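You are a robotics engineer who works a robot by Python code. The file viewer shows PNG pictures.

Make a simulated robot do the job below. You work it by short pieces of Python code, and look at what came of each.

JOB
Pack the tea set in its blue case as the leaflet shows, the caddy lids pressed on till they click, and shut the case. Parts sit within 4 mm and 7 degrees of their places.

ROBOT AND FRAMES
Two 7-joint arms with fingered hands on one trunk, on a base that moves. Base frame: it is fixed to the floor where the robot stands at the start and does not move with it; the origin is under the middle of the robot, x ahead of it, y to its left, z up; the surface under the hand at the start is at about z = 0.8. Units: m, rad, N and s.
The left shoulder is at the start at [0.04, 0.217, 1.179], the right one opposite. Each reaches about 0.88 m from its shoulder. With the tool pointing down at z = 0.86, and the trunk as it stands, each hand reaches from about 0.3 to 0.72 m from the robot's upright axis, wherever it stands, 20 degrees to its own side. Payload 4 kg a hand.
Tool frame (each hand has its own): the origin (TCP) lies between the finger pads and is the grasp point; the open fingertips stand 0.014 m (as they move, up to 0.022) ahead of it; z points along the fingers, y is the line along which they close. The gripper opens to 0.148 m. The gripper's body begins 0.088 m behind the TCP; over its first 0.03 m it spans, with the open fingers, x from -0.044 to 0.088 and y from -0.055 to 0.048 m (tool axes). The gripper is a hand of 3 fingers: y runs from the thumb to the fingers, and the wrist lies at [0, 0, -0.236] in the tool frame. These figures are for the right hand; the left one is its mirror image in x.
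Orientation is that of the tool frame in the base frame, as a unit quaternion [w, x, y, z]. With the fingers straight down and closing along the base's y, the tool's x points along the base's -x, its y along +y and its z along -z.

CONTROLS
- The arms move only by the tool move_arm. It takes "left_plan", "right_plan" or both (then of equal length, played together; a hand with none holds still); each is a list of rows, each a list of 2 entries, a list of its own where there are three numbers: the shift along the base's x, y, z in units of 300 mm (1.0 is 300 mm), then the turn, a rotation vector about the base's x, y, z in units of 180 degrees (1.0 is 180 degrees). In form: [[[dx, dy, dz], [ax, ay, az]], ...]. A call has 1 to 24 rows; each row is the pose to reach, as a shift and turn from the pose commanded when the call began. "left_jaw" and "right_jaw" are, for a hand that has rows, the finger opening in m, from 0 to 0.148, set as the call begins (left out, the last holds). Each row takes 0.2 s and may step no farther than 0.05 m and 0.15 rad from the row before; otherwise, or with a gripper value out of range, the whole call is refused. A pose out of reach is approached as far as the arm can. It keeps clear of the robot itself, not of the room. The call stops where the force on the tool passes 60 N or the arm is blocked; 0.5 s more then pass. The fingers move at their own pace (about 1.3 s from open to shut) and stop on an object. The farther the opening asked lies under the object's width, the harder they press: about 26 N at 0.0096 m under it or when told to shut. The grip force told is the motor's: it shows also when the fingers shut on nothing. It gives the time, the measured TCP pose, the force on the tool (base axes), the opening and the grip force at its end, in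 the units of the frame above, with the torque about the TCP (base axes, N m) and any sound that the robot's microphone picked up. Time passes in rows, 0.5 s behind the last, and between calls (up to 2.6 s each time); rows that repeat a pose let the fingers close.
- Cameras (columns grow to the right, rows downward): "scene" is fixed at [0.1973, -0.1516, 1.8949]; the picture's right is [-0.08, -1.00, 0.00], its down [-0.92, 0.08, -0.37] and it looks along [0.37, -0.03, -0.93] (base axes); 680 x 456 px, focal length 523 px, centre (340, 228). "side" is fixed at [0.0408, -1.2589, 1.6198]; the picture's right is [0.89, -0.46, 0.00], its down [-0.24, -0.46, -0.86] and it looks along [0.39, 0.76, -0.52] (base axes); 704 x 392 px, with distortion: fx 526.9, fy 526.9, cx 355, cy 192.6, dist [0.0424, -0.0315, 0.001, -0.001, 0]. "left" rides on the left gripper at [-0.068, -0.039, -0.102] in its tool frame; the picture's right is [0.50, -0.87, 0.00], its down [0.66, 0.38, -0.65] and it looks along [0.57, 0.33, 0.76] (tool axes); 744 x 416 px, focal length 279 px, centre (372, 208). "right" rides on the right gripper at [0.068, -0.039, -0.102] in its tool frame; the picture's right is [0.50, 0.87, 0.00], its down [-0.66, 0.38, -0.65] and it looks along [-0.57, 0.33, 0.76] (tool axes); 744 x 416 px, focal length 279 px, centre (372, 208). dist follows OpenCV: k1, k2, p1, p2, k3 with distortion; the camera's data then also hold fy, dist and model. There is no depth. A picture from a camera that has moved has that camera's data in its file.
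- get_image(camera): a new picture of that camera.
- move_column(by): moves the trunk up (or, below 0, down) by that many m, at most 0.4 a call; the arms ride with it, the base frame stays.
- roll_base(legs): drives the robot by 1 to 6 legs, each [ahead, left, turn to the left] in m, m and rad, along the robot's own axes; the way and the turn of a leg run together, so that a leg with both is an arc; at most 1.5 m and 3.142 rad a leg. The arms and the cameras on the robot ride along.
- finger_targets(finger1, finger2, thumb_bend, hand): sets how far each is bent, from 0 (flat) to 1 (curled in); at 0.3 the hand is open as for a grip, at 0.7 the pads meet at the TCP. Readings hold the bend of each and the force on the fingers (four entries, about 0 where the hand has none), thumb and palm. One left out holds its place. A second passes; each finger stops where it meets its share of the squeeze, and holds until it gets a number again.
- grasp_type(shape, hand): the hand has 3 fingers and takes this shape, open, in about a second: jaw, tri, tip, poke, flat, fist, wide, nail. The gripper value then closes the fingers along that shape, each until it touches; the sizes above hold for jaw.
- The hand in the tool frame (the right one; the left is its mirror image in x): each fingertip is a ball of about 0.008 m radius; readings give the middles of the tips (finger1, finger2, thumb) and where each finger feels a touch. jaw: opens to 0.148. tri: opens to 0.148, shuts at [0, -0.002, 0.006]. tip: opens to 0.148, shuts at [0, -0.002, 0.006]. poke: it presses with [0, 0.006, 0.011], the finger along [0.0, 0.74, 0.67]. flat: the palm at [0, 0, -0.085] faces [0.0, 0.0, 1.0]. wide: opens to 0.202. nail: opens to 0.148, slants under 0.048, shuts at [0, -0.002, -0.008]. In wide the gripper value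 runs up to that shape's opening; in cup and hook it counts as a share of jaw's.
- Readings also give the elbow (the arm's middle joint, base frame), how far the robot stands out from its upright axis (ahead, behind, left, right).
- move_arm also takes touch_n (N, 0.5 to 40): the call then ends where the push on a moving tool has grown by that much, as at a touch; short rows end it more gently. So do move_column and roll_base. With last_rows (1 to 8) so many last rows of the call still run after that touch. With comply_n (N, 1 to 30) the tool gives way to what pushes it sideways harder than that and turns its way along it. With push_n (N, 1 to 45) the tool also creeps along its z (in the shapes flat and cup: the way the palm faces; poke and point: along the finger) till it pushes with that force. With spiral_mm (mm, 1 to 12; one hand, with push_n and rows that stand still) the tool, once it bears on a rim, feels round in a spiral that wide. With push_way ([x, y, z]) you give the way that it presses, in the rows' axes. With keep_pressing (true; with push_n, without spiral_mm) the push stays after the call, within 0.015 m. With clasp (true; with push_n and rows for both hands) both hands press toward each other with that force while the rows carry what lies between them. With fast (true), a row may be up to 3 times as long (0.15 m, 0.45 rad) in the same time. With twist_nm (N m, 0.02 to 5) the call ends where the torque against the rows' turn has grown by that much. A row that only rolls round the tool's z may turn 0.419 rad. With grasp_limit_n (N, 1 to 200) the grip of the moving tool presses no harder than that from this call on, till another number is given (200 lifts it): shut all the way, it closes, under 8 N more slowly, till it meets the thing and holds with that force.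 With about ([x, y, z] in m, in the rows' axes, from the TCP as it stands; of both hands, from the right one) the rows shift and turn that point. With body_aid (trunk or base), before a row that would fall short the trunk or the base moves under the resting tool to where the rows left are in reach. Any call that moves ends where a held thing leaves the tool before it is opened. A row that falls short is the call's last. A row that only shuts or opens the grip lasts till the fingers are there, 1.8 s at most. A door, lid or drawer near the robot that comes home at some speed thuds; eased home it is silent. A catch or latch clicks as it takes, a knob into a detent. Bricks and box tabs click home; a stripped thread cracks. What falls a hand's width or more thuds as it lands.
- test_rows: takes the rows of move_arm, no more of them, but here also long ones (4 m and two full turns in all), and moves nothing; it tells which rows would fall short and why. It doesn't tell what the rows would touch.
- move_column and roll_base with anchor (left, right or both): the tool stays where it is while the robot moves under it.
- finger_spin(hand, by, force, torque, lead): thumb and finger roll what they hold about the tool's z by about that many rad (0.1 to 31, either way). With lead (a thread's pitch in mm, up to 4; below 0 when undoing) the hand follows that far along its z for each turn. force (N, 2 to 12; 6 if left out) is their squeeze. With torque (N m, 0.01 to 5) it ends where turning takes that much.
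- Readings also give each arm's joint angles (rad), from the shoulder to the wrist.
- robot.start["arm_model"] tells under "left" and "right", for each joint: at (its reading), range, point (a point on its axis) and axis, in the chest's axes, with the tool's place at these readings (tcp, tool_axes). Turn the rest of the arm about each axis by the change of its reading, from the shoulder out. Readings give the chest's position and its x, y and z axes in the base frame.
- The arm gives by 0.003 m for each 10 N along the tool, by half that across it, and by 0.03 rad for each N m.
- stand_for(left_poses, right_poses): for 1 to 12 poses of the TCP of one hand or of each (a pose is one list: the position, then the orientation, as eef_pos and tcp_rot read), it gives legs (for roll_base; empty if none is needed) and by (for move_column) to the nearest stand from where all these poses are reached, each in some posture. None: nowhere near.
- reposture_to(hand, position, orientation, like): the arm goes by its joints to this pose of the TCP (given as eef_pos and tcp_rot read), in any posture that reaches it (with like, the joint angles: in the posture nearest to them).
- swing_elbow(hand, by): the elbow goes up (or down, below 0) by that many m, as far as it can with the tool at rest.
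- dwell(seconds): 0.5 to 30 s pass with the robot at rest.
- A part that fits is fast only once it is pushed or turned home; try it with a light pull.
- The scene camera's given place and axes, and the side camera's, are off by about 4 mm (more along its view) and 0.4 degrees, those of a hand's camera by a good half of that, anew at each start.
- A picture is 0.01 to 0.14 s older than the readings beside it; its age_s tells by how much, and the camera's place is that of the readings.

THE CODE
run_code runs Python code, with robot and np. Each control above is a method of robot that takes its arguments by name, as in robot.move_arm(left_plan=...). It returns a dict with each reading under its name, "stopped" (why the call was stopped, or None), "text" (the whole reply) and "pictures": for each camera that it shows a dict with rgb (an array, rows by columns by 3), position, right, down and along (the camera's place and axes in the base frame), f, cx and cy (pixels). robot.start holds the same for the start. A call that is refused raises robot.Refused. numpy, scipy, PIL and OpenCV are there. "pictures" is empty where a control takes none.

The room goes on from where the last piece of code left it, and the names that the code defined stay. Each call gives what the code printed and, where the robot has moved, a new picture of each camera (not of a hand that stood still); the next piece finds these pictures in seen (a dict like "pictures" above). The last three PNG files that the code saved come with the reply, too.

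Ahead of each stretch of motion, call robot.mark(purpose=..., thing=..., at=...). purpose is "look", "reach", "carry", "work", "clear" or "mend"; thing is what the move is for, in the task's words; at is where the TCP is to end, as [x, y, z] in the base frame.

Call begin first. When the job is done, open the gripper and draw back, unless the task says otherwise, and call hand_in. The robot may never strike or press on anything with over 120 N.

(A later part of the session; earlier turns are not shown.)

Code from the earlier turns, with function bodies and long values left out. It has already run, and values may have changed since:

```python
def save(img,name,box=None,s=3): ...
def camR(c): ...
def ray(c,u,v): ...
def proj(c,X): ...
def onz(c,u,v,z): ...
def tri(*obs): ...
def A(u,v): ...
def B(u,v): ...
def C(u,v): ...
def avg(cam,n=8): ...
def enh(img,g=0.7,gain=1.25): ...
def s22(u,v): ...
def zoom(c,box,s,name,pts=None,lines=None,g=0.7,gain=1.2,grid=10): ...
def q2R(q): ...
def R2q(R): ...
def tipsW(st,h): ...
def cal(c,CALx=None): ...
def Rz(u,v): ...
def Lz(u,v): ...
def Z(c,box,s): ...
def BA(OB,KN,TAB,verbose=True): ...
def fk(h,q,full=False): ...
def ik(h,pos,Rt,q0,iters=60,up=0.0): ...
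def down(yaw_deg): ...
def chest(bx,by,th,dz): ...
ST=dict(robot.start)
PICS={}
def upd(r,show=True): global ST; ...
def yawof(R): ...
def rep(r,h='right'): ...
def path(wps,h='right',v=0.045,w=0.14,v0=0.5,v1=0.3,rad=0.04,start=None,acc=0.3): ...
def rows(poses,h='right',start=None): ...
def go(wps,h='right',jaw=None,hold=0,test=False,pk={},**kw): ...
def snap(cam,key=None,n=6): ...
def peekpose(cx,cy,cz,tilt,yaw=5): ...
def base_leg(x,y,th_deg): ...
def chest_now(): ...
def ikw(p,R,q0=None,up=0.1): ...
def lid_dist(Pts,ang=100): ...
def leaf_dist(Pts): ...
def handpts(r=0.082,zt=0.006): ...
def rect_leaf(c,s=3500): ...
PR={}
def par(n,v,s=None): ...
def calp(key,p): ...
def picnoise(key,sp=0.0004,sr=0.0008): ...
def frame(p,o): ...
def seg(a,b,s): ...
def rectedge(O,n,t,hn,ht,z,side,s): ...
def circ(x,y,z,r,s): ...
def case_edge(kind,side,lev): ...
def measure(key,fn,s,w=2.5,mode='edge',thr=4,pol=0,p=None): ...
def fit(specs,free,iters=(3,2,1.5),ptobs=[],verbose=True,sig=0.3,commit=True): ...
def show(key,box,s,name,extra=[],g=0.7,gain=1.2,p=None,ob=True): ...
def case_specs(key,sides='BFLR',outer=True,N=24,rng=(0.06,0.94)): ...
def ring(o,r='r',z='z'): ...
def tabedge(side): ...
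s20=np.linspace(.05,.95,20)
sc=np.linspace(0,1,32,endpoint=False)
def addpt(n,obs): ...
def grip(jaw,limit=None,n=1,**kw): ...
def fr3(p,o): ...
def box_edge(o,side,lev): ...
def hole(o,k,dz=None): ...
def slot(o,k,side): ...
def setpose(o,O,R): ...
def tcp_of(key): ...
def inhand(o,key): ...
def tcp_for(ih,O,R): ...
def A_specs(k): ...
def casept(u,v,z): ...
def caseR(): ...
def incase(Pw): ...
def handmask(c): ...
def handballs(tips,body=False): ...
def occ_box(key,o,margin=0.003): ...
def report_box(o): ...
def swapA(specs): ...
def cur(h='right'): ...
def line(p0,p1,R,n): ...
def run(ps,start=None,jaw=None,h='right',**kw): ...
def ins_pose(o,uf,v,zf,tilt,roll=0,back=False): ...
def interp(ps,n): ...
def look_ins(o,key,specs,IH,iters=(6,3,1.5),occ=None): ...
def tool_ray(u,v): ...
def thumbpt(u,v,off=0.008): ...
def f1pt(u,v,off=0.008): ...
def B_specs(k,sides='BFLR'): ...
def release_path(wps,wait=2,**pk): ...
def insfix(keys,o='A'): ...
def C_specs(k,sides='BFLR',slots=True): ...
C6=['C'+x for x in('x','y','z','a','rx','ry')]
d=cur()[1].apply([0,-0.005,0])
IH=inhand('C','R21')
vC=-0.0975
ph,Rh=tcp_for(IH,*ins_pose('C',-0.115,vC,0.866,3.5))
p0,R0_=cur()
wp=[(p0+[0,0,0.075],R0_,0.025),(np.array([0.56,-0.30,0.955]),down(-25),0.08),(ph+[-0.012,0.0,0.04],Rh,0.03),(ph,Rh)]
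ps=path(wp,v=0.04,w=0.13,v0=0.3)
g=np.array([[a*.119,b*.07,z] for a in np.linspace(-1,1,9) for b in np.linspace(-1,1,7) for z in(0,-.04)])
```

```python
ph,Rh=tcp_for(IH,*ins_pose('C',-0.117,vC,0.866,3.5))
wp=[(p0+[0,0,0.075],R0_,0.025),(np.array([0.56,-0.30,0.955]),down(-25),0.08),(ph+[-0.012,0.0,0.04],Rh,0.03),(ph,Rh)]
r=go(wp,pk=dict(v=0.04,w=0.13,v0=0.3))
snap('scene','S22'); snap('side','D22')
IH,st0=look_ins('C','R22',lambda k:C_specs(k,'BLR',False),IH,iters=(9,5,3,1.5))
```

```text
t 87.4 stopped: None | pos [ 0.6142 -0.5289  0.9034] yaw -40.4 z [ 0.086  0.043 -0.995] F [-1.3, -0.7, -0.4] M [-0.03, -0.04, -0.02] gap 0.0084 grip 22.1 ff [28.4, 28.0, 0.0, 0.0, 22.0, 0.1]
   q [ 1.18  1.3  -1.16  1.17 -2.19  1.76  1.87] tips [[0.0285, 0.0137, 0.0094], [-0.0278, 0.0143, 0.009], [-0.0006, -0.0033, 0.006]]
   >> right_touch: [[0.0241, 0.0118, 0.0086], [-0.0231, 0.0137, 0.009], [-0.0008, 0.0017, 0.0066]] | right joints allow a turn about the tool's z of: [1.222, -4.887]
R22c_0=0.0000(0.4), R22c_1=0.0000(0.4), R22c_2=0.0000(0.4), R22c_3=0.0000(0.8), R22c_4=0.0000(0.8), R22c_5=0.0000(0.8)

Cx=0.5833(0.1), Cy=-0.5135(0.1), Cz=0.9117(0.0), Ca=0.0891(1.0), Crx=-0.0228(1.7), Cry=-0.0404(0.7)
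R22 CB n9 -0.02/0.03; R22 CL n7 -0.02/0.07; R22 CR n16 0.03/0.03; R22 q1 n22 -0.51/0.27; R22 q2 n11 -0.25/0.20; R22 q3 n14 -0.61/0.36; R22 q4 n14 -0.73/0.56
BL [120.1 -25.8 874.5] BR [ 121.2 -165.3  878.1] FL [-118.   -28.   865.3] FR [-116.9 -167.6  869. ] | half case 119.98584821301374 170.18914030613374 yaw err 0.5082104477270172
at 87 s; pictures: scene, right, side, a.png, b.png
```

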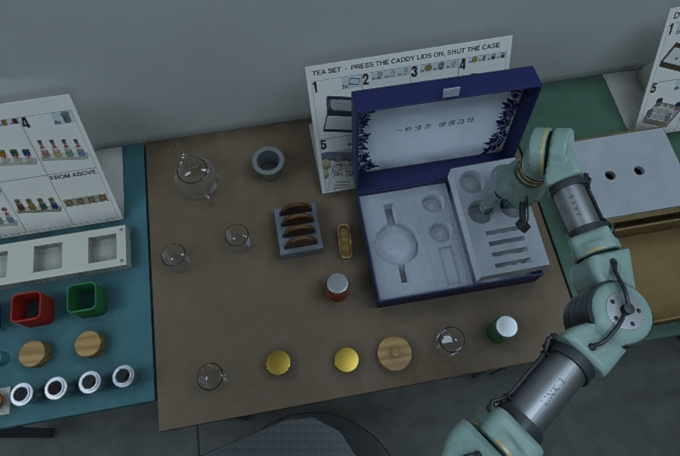

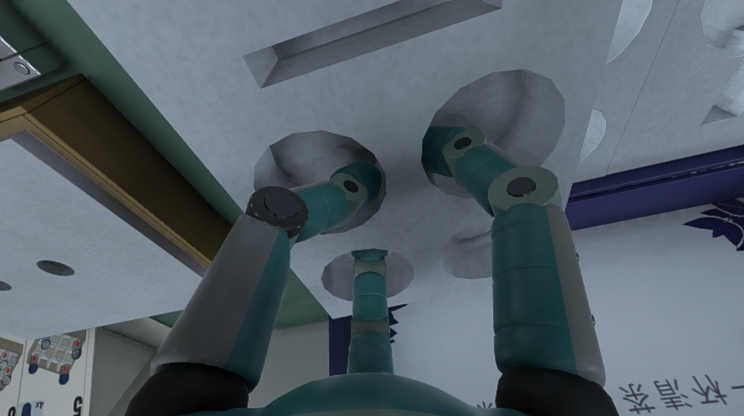

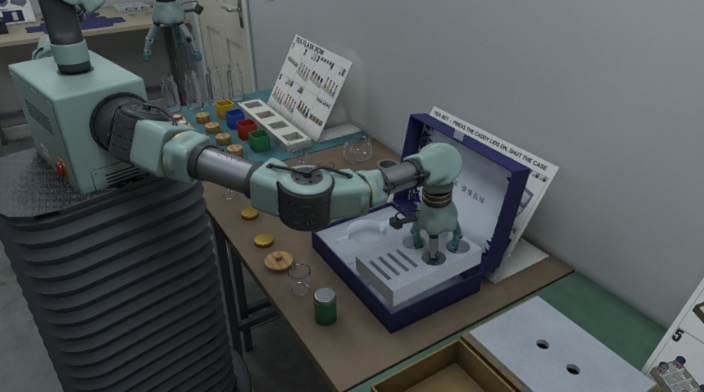

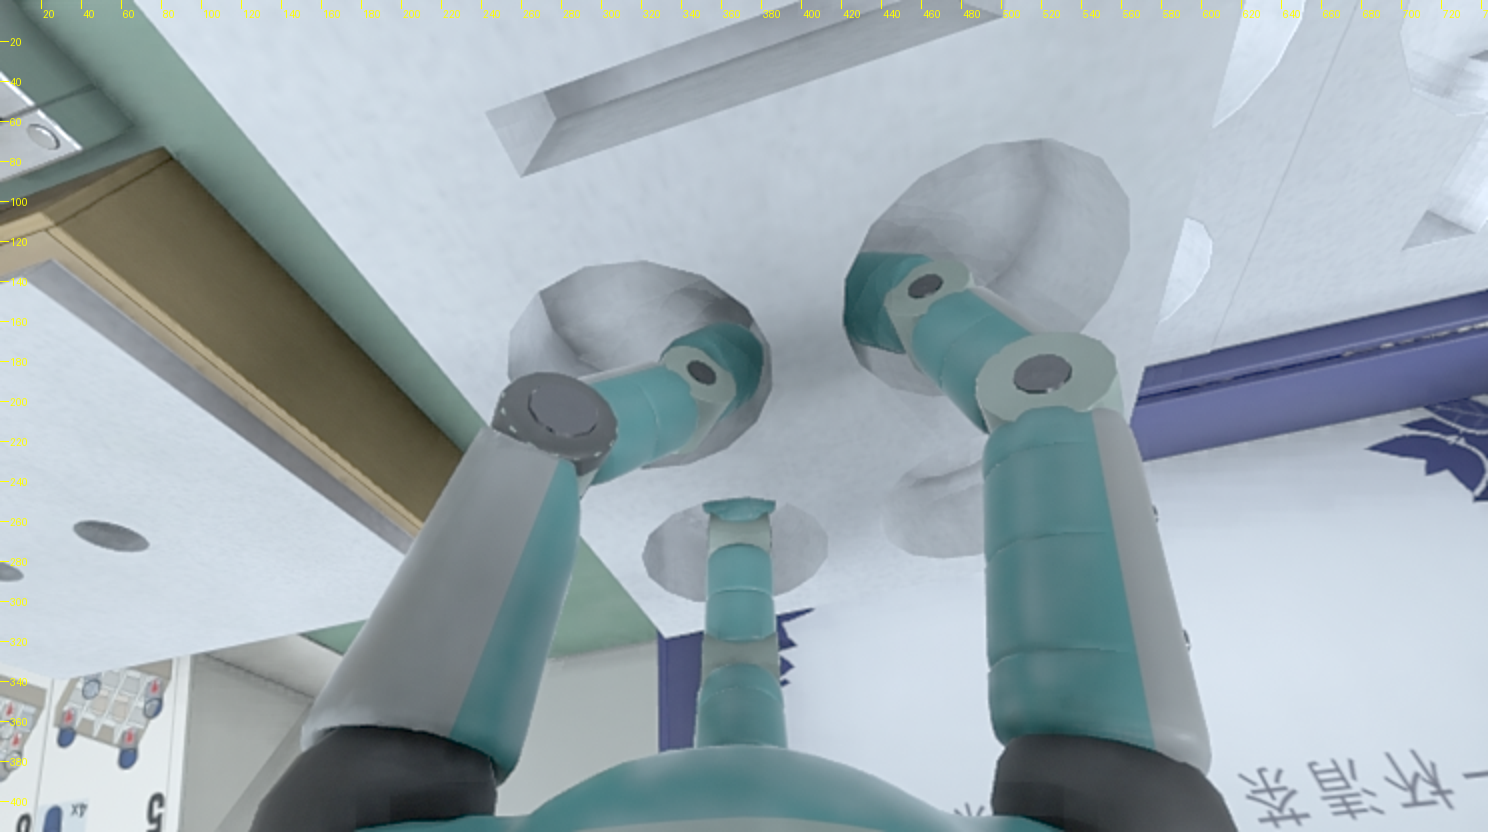

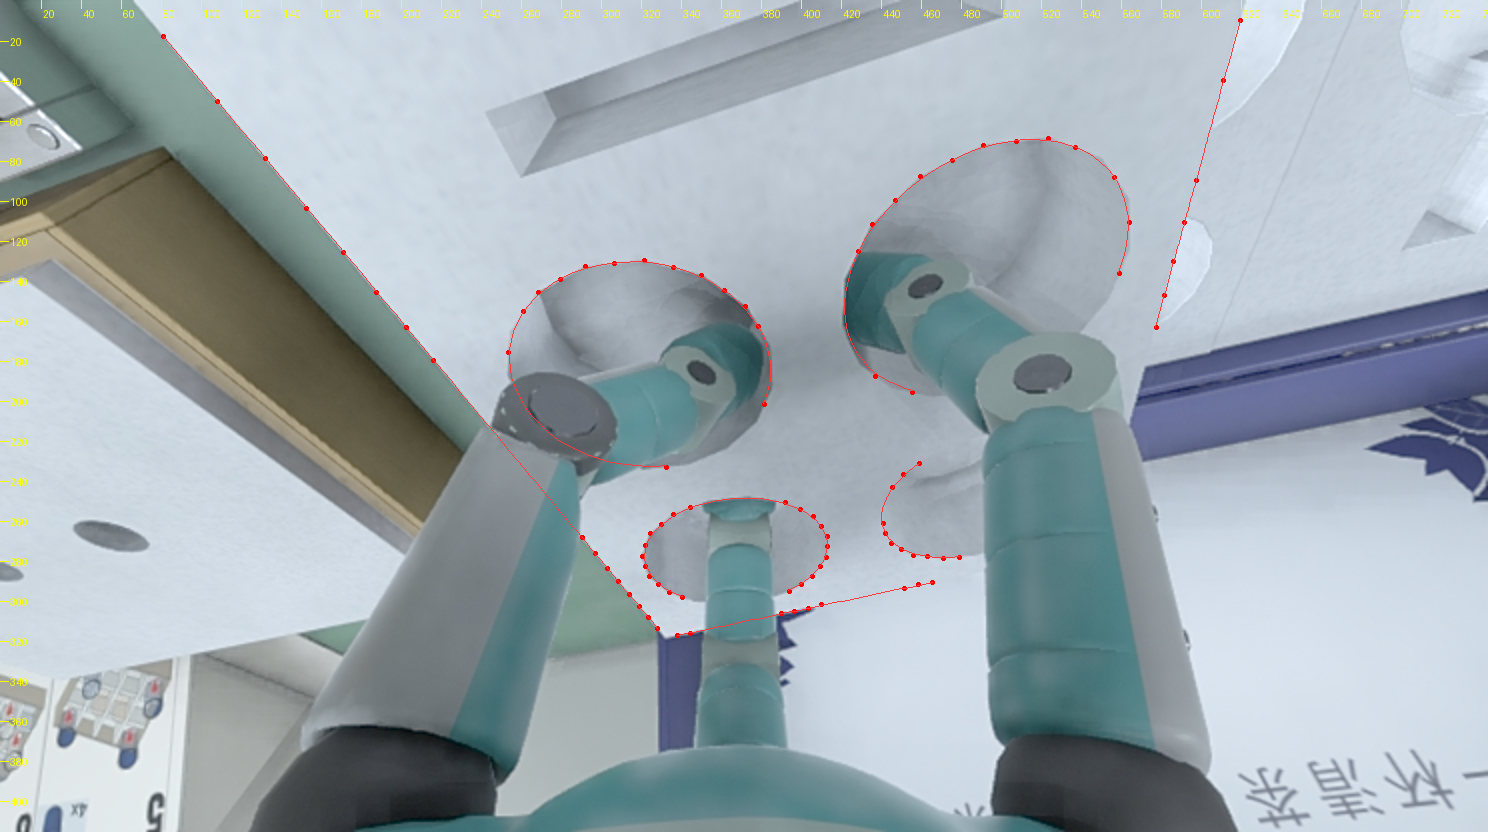

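```python
print({k:PR[k] for k in('cx','cy','ca')})
p=fit(case_specs('S18',sides='FR')+case_specs('D18',sides='FR',rng=(.15,.85))[1::2],['cx','cy','ca'],iters=(2,1.5),verbose=2,commit=False)
setpose('A',casept(0,0.011,0.845),caseR())
p=fit([('S18','AR',box_edge('A','R','top'),np.linspace(.1,.9,30),dict(thr=2.5))]+[('S18',h,hole('A',h),sc,dict(thr=2.5,sig=.5)) for h in('h1','h2')]+[('D18','ARb',box_edge('A','R','bot'),np.linspace(.3,.9,30),dict(thr=2.5))],['Ay','Aa'],iters=(2,1.5),verbose=2); report_box('A')
sp=C_specs('R22','BLR',False)+[('S22','CF',box_edge('C','F','top'),s20,dict(thr=3)),('S22','CL',box_edge('C','L','top'),s20,dict(thr=3)),('S22','CR',box_edge('C','R','top'),s20[:8],dict(thr=3)),('S22','CB',box_edge('C','B','top'),s20[:8],dict(thr=3)),
 ('D22','CRb',box_edge('C','R','bot'),s20,dict(thr=3)),('D22','CFb',box_edge('C','F','bot'),s20,dict(thr=3)),('D22','CFt',box_edge('C','F','top'),s20,dict(thr=3)),('D22','CRt',box_edge('C','R','top'),s20,dict(thr=3))]
p=fit(sp,C6+['R22_%d'%i for i in range(6)],iters=(2,1.5),verbose=3); report_box('C'); show('S22',(430,140,560,300),7,'a.png'); show('D22',(340,210,500,330),8,'b.png')
IH=inhand('C','R22'); st0=tcp_of('R22')
```

```text
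{'cx': np.float64(0.5755641146838982), 'cy': np.float64(-0.41816429520553344), 'ca': np.float64(0.08018142623356325)}
cx=0.5756(0.2), cy=-0.4181(0.2), ca=0.0792(2.2)
S18 ciF n20 -0.13/0.10; S18 coF n22 0.15/0.05; S18 ciR n24 -0.12/0.08; S18 coR n23 0.71/0.27; D18 coF n24 0.17/0.04; D18 coR n24 0.09/0.05
Ay=-0.4079(0.2), Aa=0.0849(3.7)
S18 AR n29 0.03/0.03; S18 h1 n21 0.23/0.36; S18 h2 n28 0.25/0.37; D18 ARb n30 -0.13/0.04
BL [118.9  48.4 805. ] BR [119.3 -26.6 805. ] FL [-119.4   47.3  805. ] FR [-119.   -27.7  805. ] | half case 119.98584821301374 170.18914030613374 yaw err 0.2703360471796164
Cx=0.5835(0.1), Cy=-0.5146(0.1), Cz=0.9117(0.2), Ca=0.0895(1.1), Crx=-0.0211(1.8), Cry=-0.0411(1.0), R22_0=-0.0009(0.2), R22_1=0.0003(0.2), R22_2=0.0002(0.2), R22_3=-0.0003(0.8), R22_4=-0.0003(0.8), R22_5=-0.0001(0.7)
R22 CB n9 -0.03/0.15; R22 CL n7 0.06/0.06; R22 CR n16 0.03/0.03; R22 q1 n22 -0.49/0.27; R22 q2 n11 -0.15/0.12; R22 q3 n16 -0.72/0.33; R22 q4 n14 -0.73/0.46; S22 CF n20 -0.00/0.04; S22 CL n18 -0.02/0.04; S22 CR n8 -0.10/0.05; S22 CB n8 0.12/0.03; D22 CRb n20 -0.07/0.04; D22 CFb n16 0.04/0.02; D22 CFt n20 -0.15/0.03; D22 CRt n14 0.05/0.03
BL [120.2 -26.7 874.7] BR [ 121.4 -166.3  878.1] FL [-117.9  -29.1  865.4] FR [-116.7 -168.6  868.8] | half case 119.98584821301374 170.18914030613374 yaw err 0.5359758720918788
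at 87 s; pictures: a.png, b.png
```

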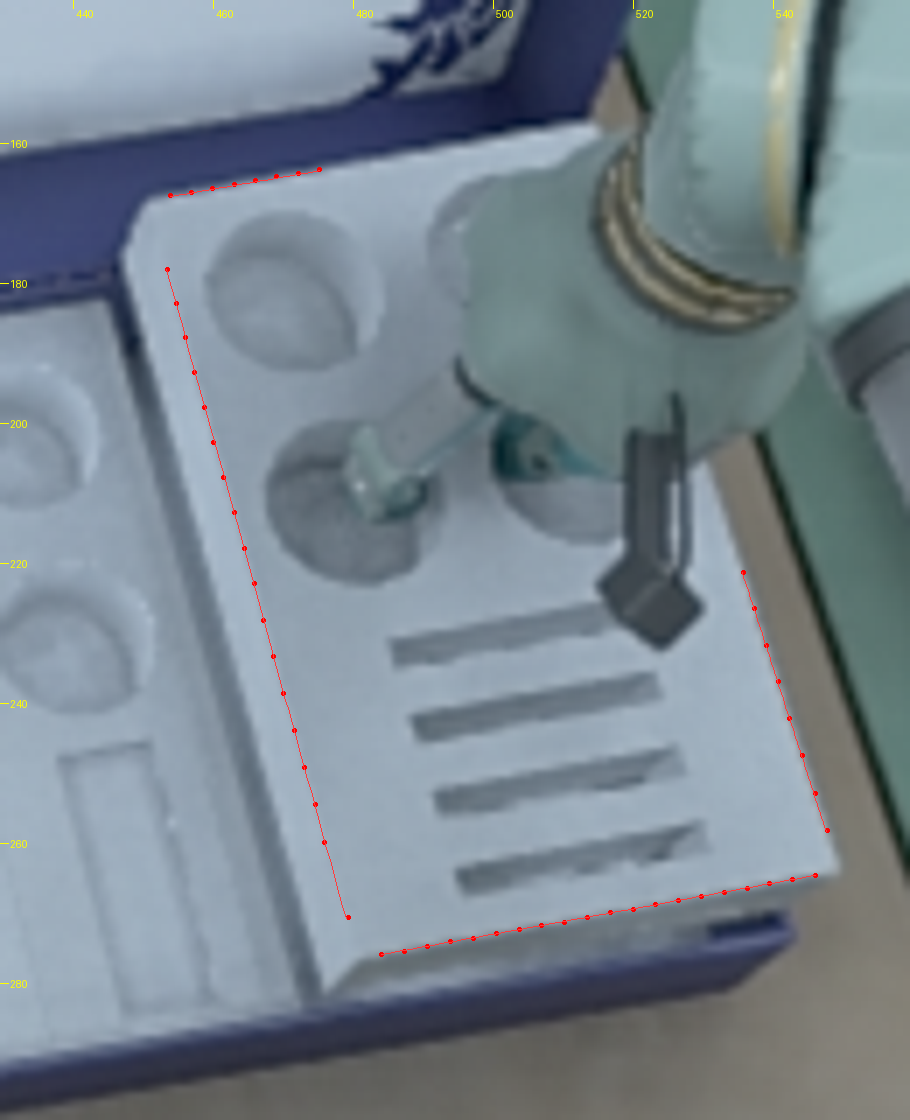

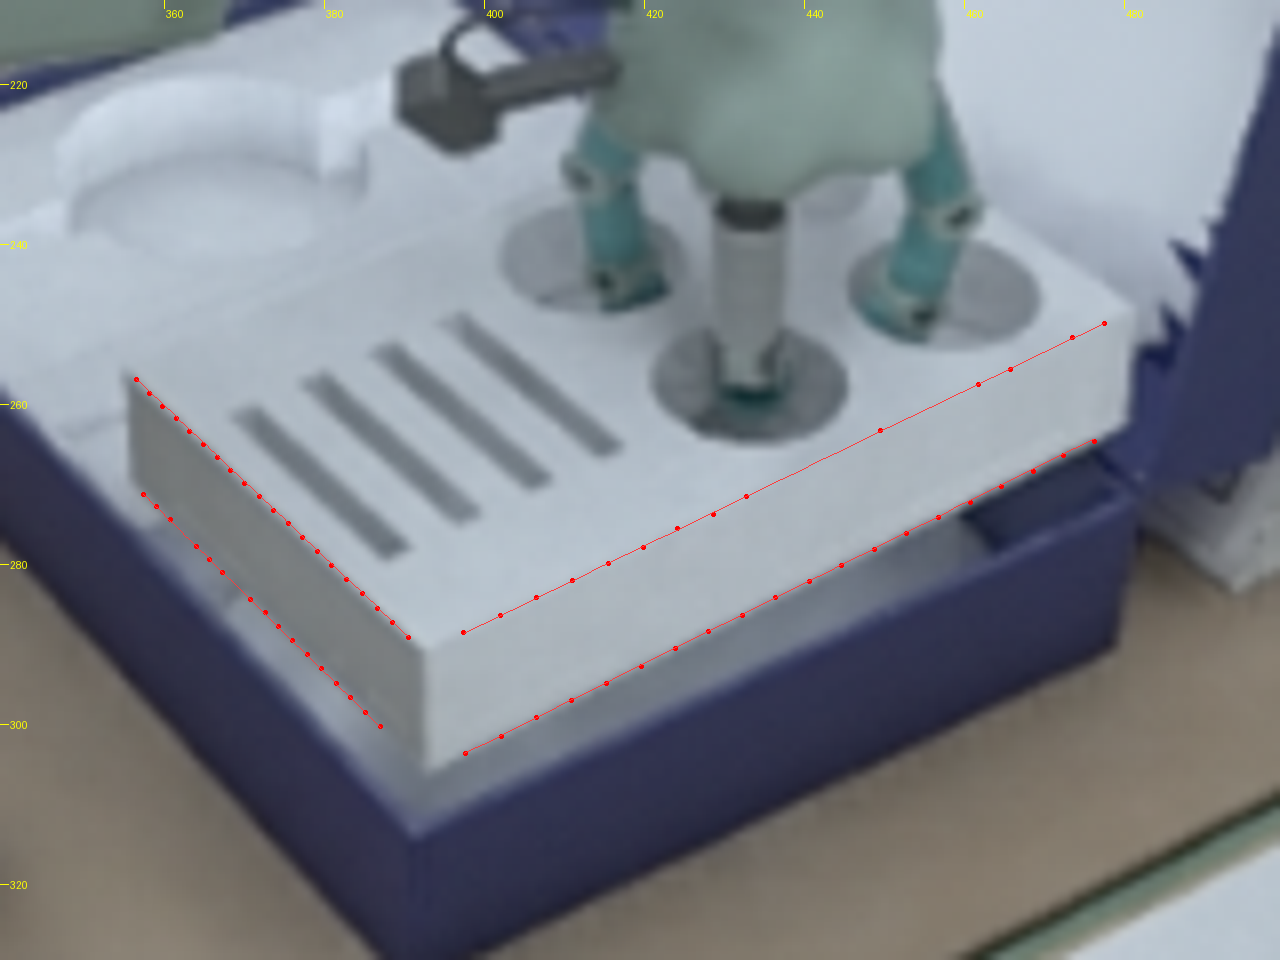

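```python
K=[st0]+[tcp_for(IH,*ins_pose('C',*a)) for a in [(-0.1170,-0.0968,0.8485,2.9),(-0.1206,-0.0968,0.8483,2.8),(-0.1208,-0.0970,0.8478,0.2),(-0.1200,-0.0994,0.8470,0.1),(-0.1197,-0.0994,0.834,0.0)]]
r=run(interp(K,[4,2,3,2,3]),start=st0,touch_n=5)
snap('scene','S23'); snap('side','D23')
IH,st0=look_ins('C','R23',lambda k:C_specs(k,'BLR',False),IH,iters=(9,5,3,1.5))
```

```text
t 90.9 stopped: None | pos [ 0.6139 -0.5302  0.8657] yaw -41.1 z [ 0.052  0.064 -0.997] F [0.1, 0.8, -1.0] M [-0.02, -0.04, 0.0] gap 0.0086 grip 22.2 ff [29.4, 28.6, 0.0, 0.0, 21.3, 0.1]
   q [ 1.1   1.25 -1.16  1.07 -2.14  1.7   1.85] tips [[0.0269, 0.0142, 0.0092], [-0.0278, 0.0143, 0.009], [-0.0006, -0.0033, 0.006]]
   >> right_touch: [[0.0244, 0.0117, 0.0081], [-0.0243, 0.0131, 0.0091], [0.0001, 0.0028, 0.0067]] | right joints allow a turn about the tool's z of: [1.222, -4.887]
R23c_0=0.0000(0.4), R23c_1=0.0000(0.4), R23c_2=0.0000(0.4), R23c_3=0.0000(0.8), R23c_4=0.0000(0.8), R23c_5=0.0000(0.8)

Cx=0.5820(0.1), Cy=-0.5160(0.1), Cz=0.8751(0.0), Ca=0.0760(0.9), Crx=-0.0039(1.8), Cry=-0.0003(0.7)
R23 CB n16 -0.01/0.06; R23 CL n5 -0.01/0.00; R23 CR n16 0.06/0.06; R23 q1 n20 -0.52/0.22; R23 q2 n11 -0.43/0.27; R23 q3 n15 -0.65/0.35; R23 q4 n14 -0.79/0.31
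BL [118.  -28.9 834.8] BR [ 117.4 -168.5  835.4] FL [-120.3  -27.9  834.8] FR [-120.9 -167.5  835.4] | half case 119.98584821301374 170.18914030613374 yaw err -0.2402707492353339
at 91 s; pictures: scene, right, side, a.png, b.png
```

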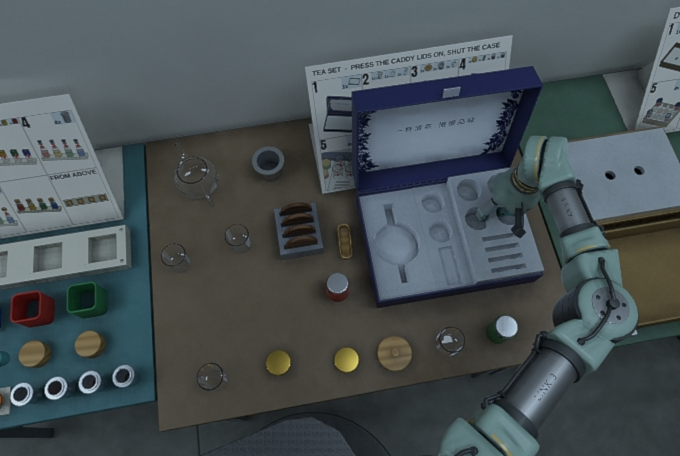

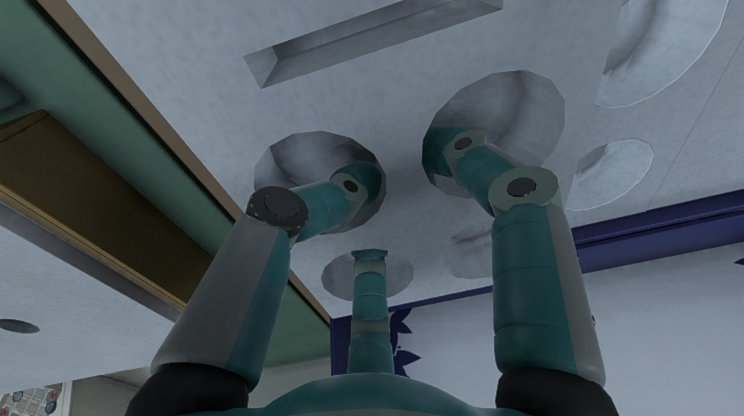

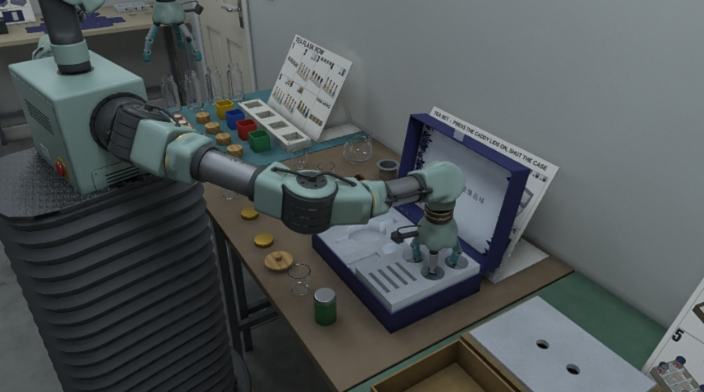

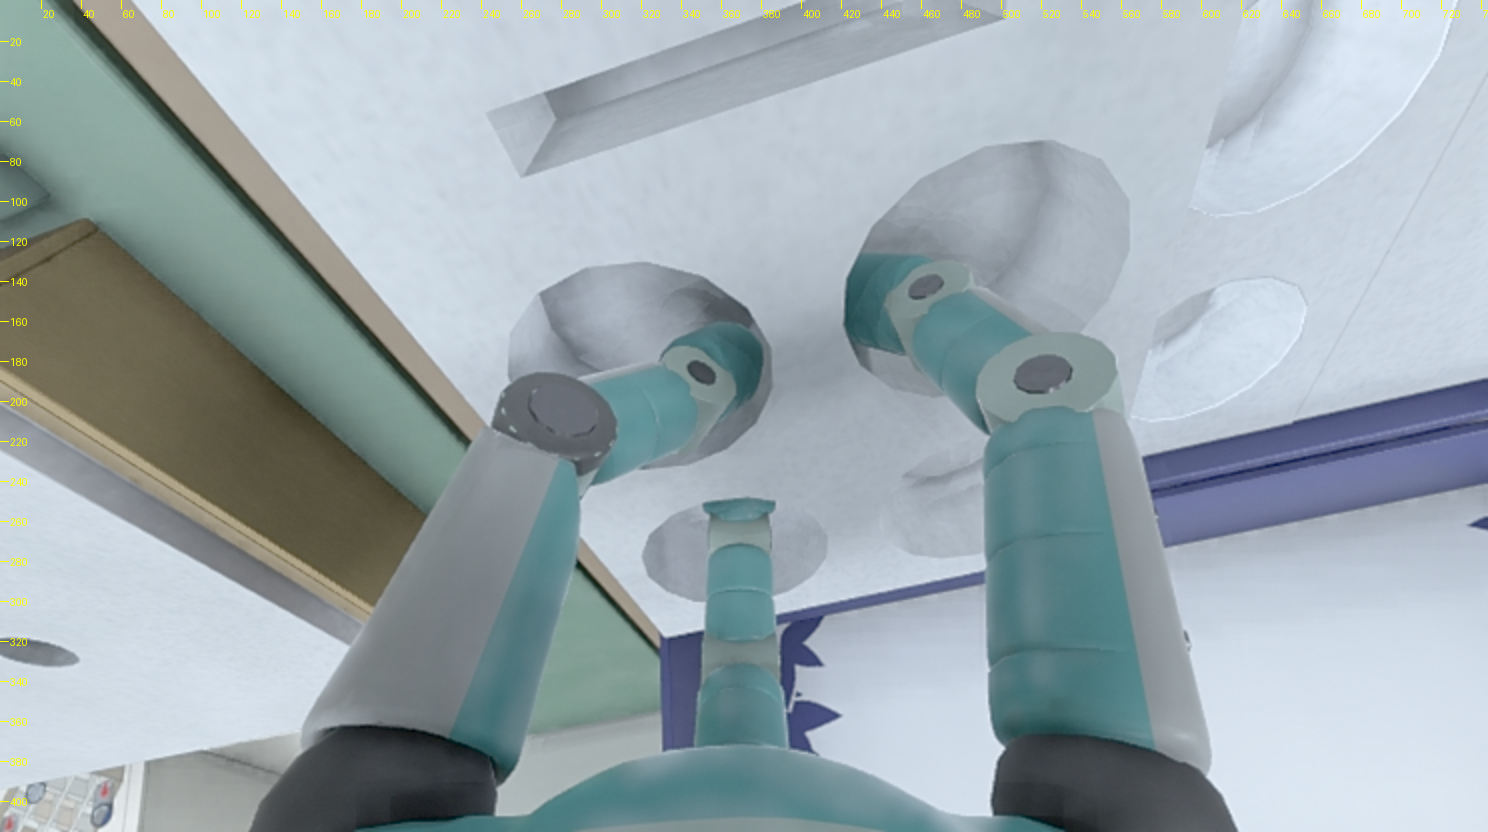

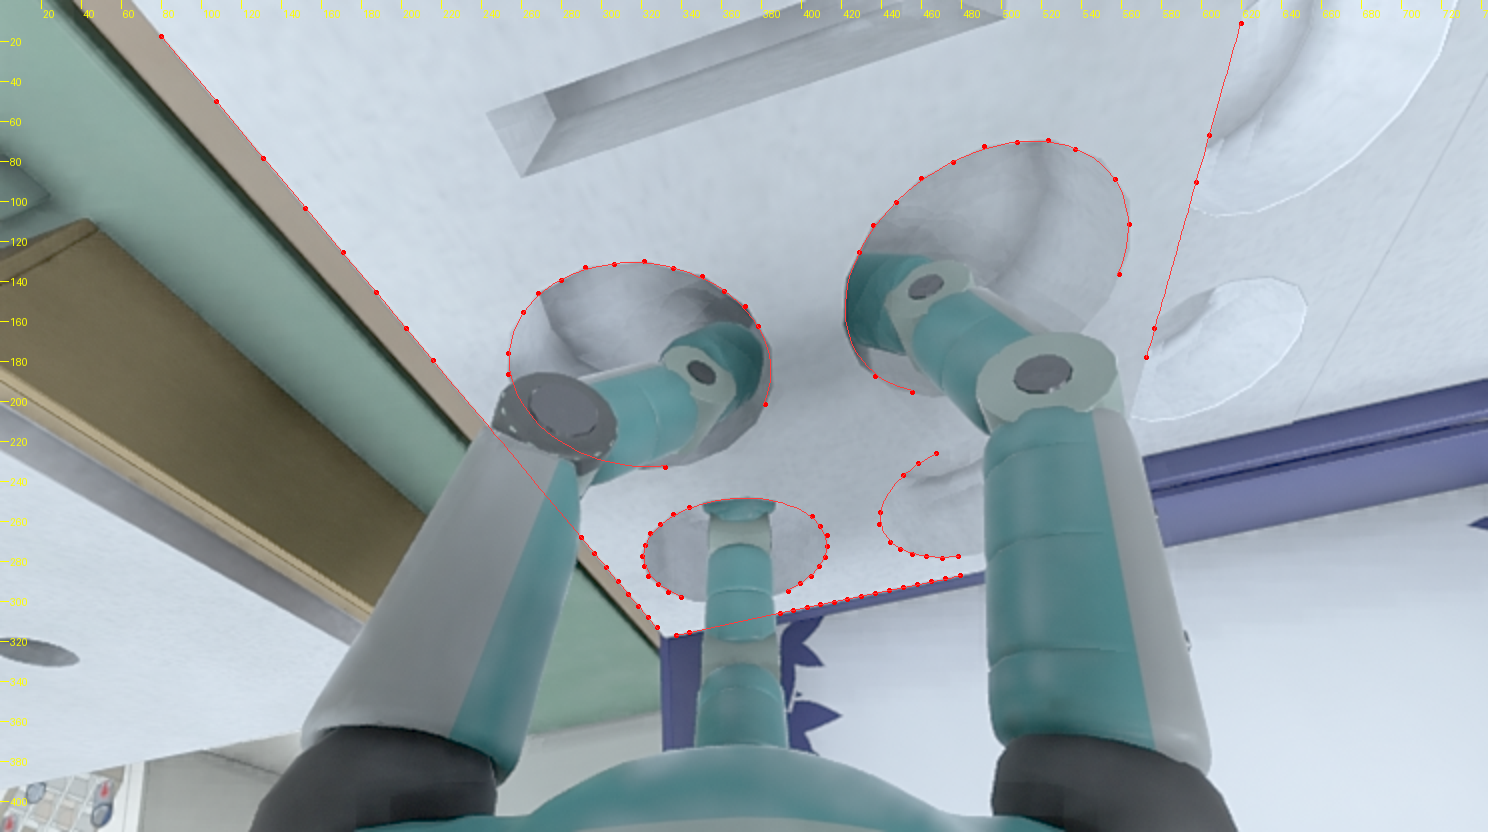

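```python
K=[st0]+[tcp_for(IH,*ins_pose('C',*a)) for a in [(-0.1197,-0.0992,0.824,0.0),(-0.1197,-0.0992,0.8025,0.0)]]
r=run(interp(K,[2,5]),start=st0,touch_n=5)
robot.mark(purpose='clear',thing='cup insert',at=(cur()[0]+[0,0,0.08]).round(4).tolist())
r=upd(robot.finger_targets(finger1=0.5,finger2=0.5,thumb_bend=0.62,hand='right'))
snap('scene','S24',16); snap('side','D24',16)
q=onz(calp('S24',PR),191.5,169.5,0.872); par('Px',q[0]);par('Py',q[1]);par('Pz',0.872);par('Pr',0.033)
spP=[(k,'P',ring('P'),sc,dict(mode='dark',thr=4)) for k in ('S24','R0','R1','R2','D24','R21')]
p=fit(spP,['Px','Py','Pz','Pr'],iters=(4,2,1.5),verbose=2)
show('S24',(160,130,230,215),12,'a.png'); show('R21',(0,200,110,310),9,'b.png'); show('D24',(335,125,385,170),18,'c.png')
```

```text
t 93.0 stopped: None | pos [ 0.6162 -0.5309  0.835 ] yaw -41.2 z [ 0.046  0.072 -0.996] F [-0.1, -0.3, 3.0] M [-0.02, -0.09, 0.0] gap 0.009 grip 22.0 ff [30.3, 29.0, 0.0, 0.1, 21.4, 0.0]
   q [ 1.04  1.22 -1.14  1.01 -2.1   1.63  1.84] tips [[0.0269, 0.0142, 0.0092], [-0.0278, 0.0143, 0.009], [-0.0006, -0.0033, 0.006]]
   >> right_touch: [[0.0231, 0.0109, 0.0093], [-0.0244, 0.0133, 0.0097], [-0.0005, 0.0028, 0.0061]] | right joints allow a turn about the tool's z of: [1.222, -4.887]
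t 94.2 stopped: None | pos [ 0.6153 -0.5307  0.8342] yaw -41.2 z [ 0.04   0.072 -0.997] F [-0.3, -0.1, 0.4] M [-0.01, 0.01, 0.02] gap 0.0444 grip 0.1 ff [0.0, 0.1, 0.0, 0.0, 0.0, 0.1]
   q [ 1.04  1.21 -1.14  1.   -2.1   1.63  1.84] tips [[0.039, 0.0225, 0.0063], [-0.0395, 0.0221, 0.0062], [-0.0003, -0.0213, 0.0054]]
   >> left_mean force: [0.03, 0.0, 0.22] | right_mean force: [0.07, -0.09, 0.46]
Px=0.7657(0.7), Py=0.1201(0.7), Pz=0.8728(0.8), Pr=0.0333(0.3)
S24 P n31 0.26/0.38; R0 P n23 0.02/0.32; R1 P n13 -0.05/0.47; D24 P n17 -0.39/0.37
at 94 s; pictures: scene, right, side, a.png, b.png, c.png
```

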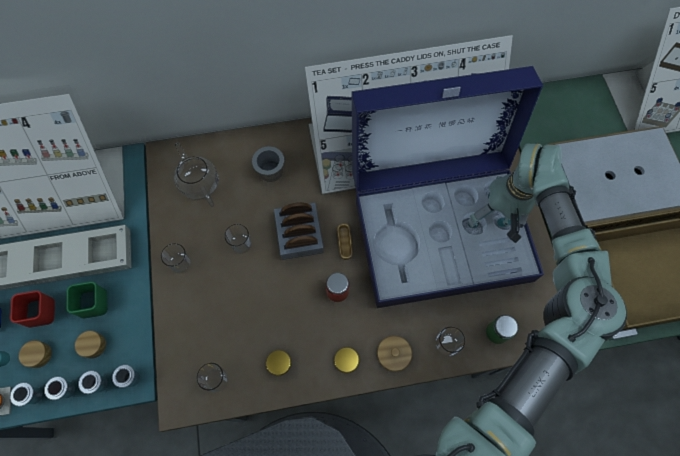

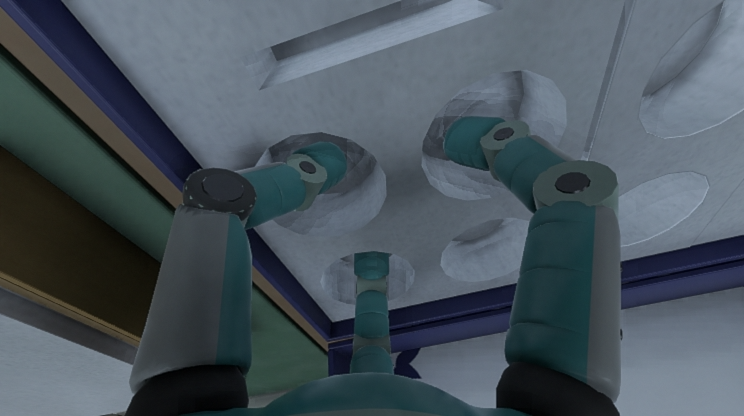

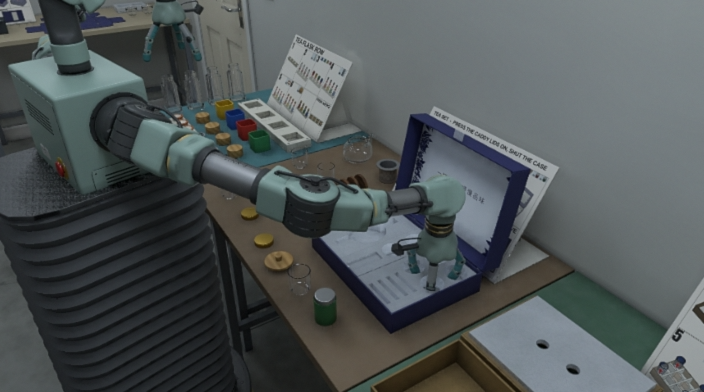

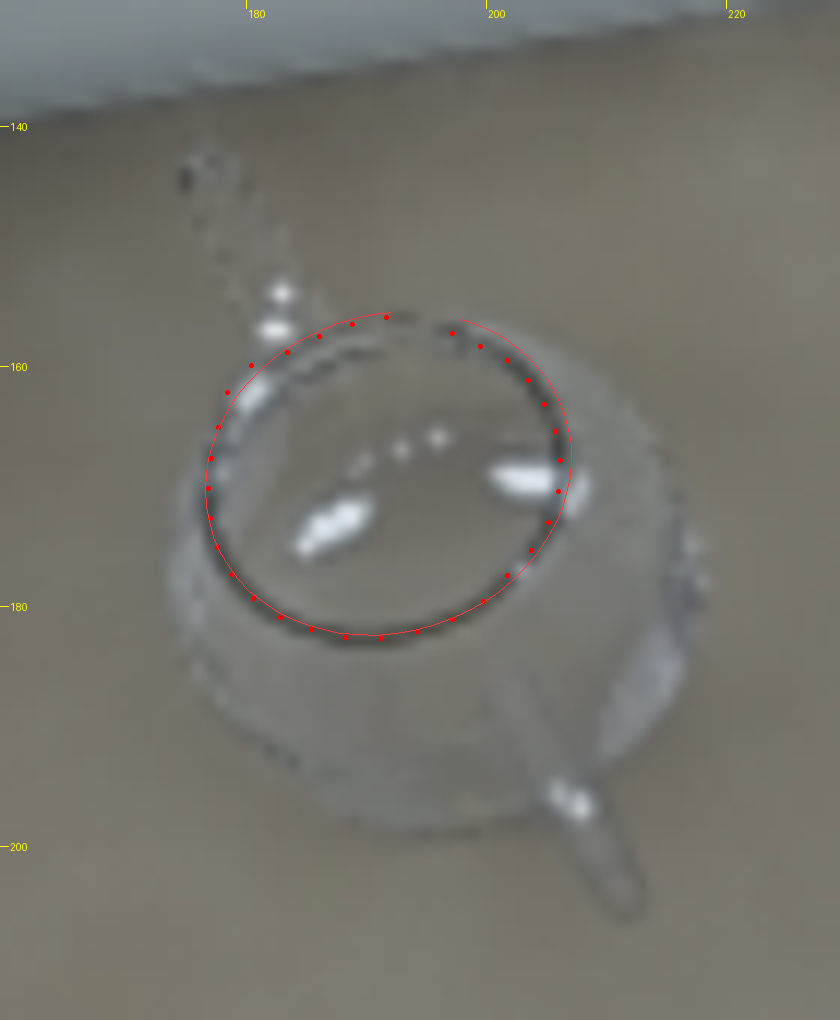

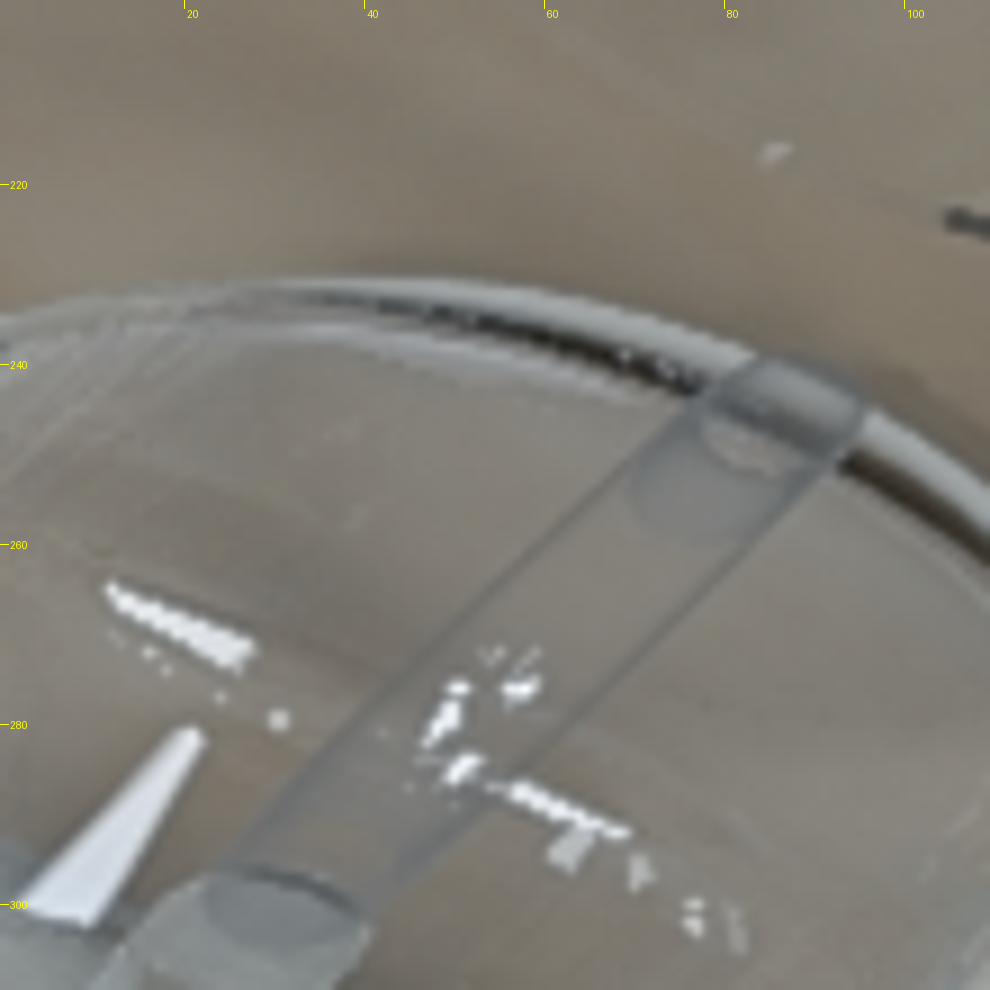

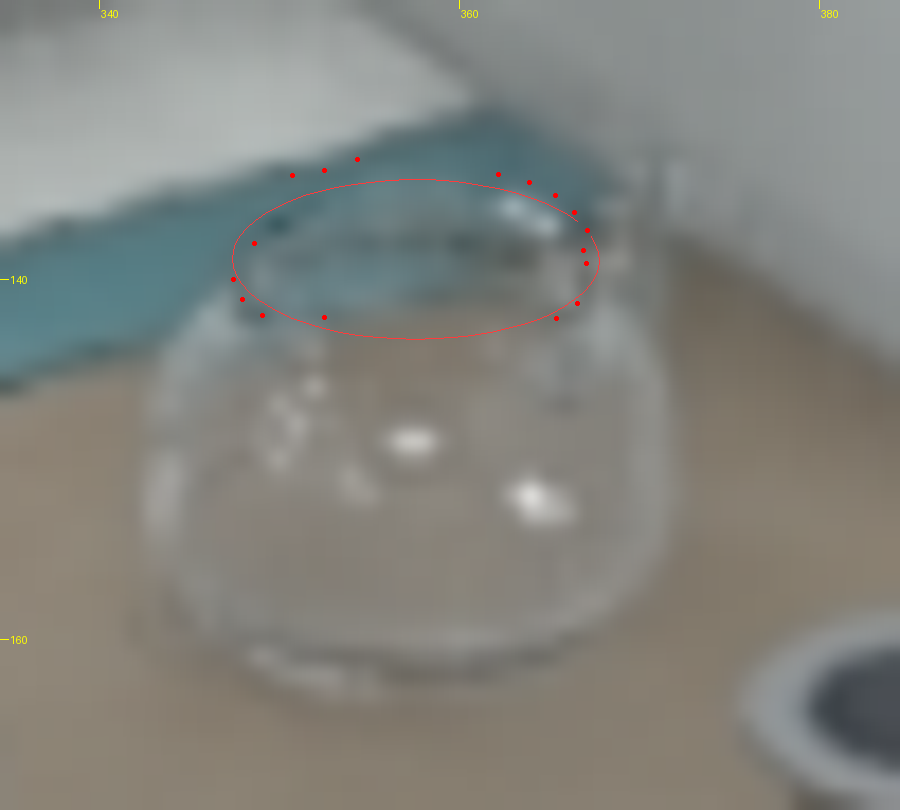

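```python
PROF=[(0.0,0.040),(0.004,0.0445),(0.012,0.047),(0.025,0.048),(0.04,0.047),(0.05,0.044),(0.06,0.038),(0.068,0.032)]
def potrings(prof=None,o='P',z0=0.80): return [circ(PR[o+'x'],PR[o+'y'],z0+h,r,np.linspace(0,1,60)) for h,r in (prof or PROF)]
zoom(PICS['R21'],(0,215,140,365),7,'a.png',g=1,gain=2.2)
zoom(PICS['R18'],(0,205,130,350),7,'b.png',g=1,gain=2.2)
PR['Pz']=0.868;PR['Pr']=0.032
p=fit([s for s in spP if s[0] in('S24','R0','R1')],['Px','Py','Pz','Pr'],iters=(2,1.5),verbose=2)
show('R21',(0,215,140,365),7,'c.png',extra=potrings(),ob=False,g=1,gain=2.2)
```

```text
Px=0.7678(0.6), Py=0.1227(0.5), Pz=0.8668(0.7), Pr=0.0325(0.2)
S24 P n30 -0.05/0.19; R0 P n15 0.02/0.07; R1 P n10 -0.09/0.17
at 94 s; pictures: a.png, b.png, c.png
```

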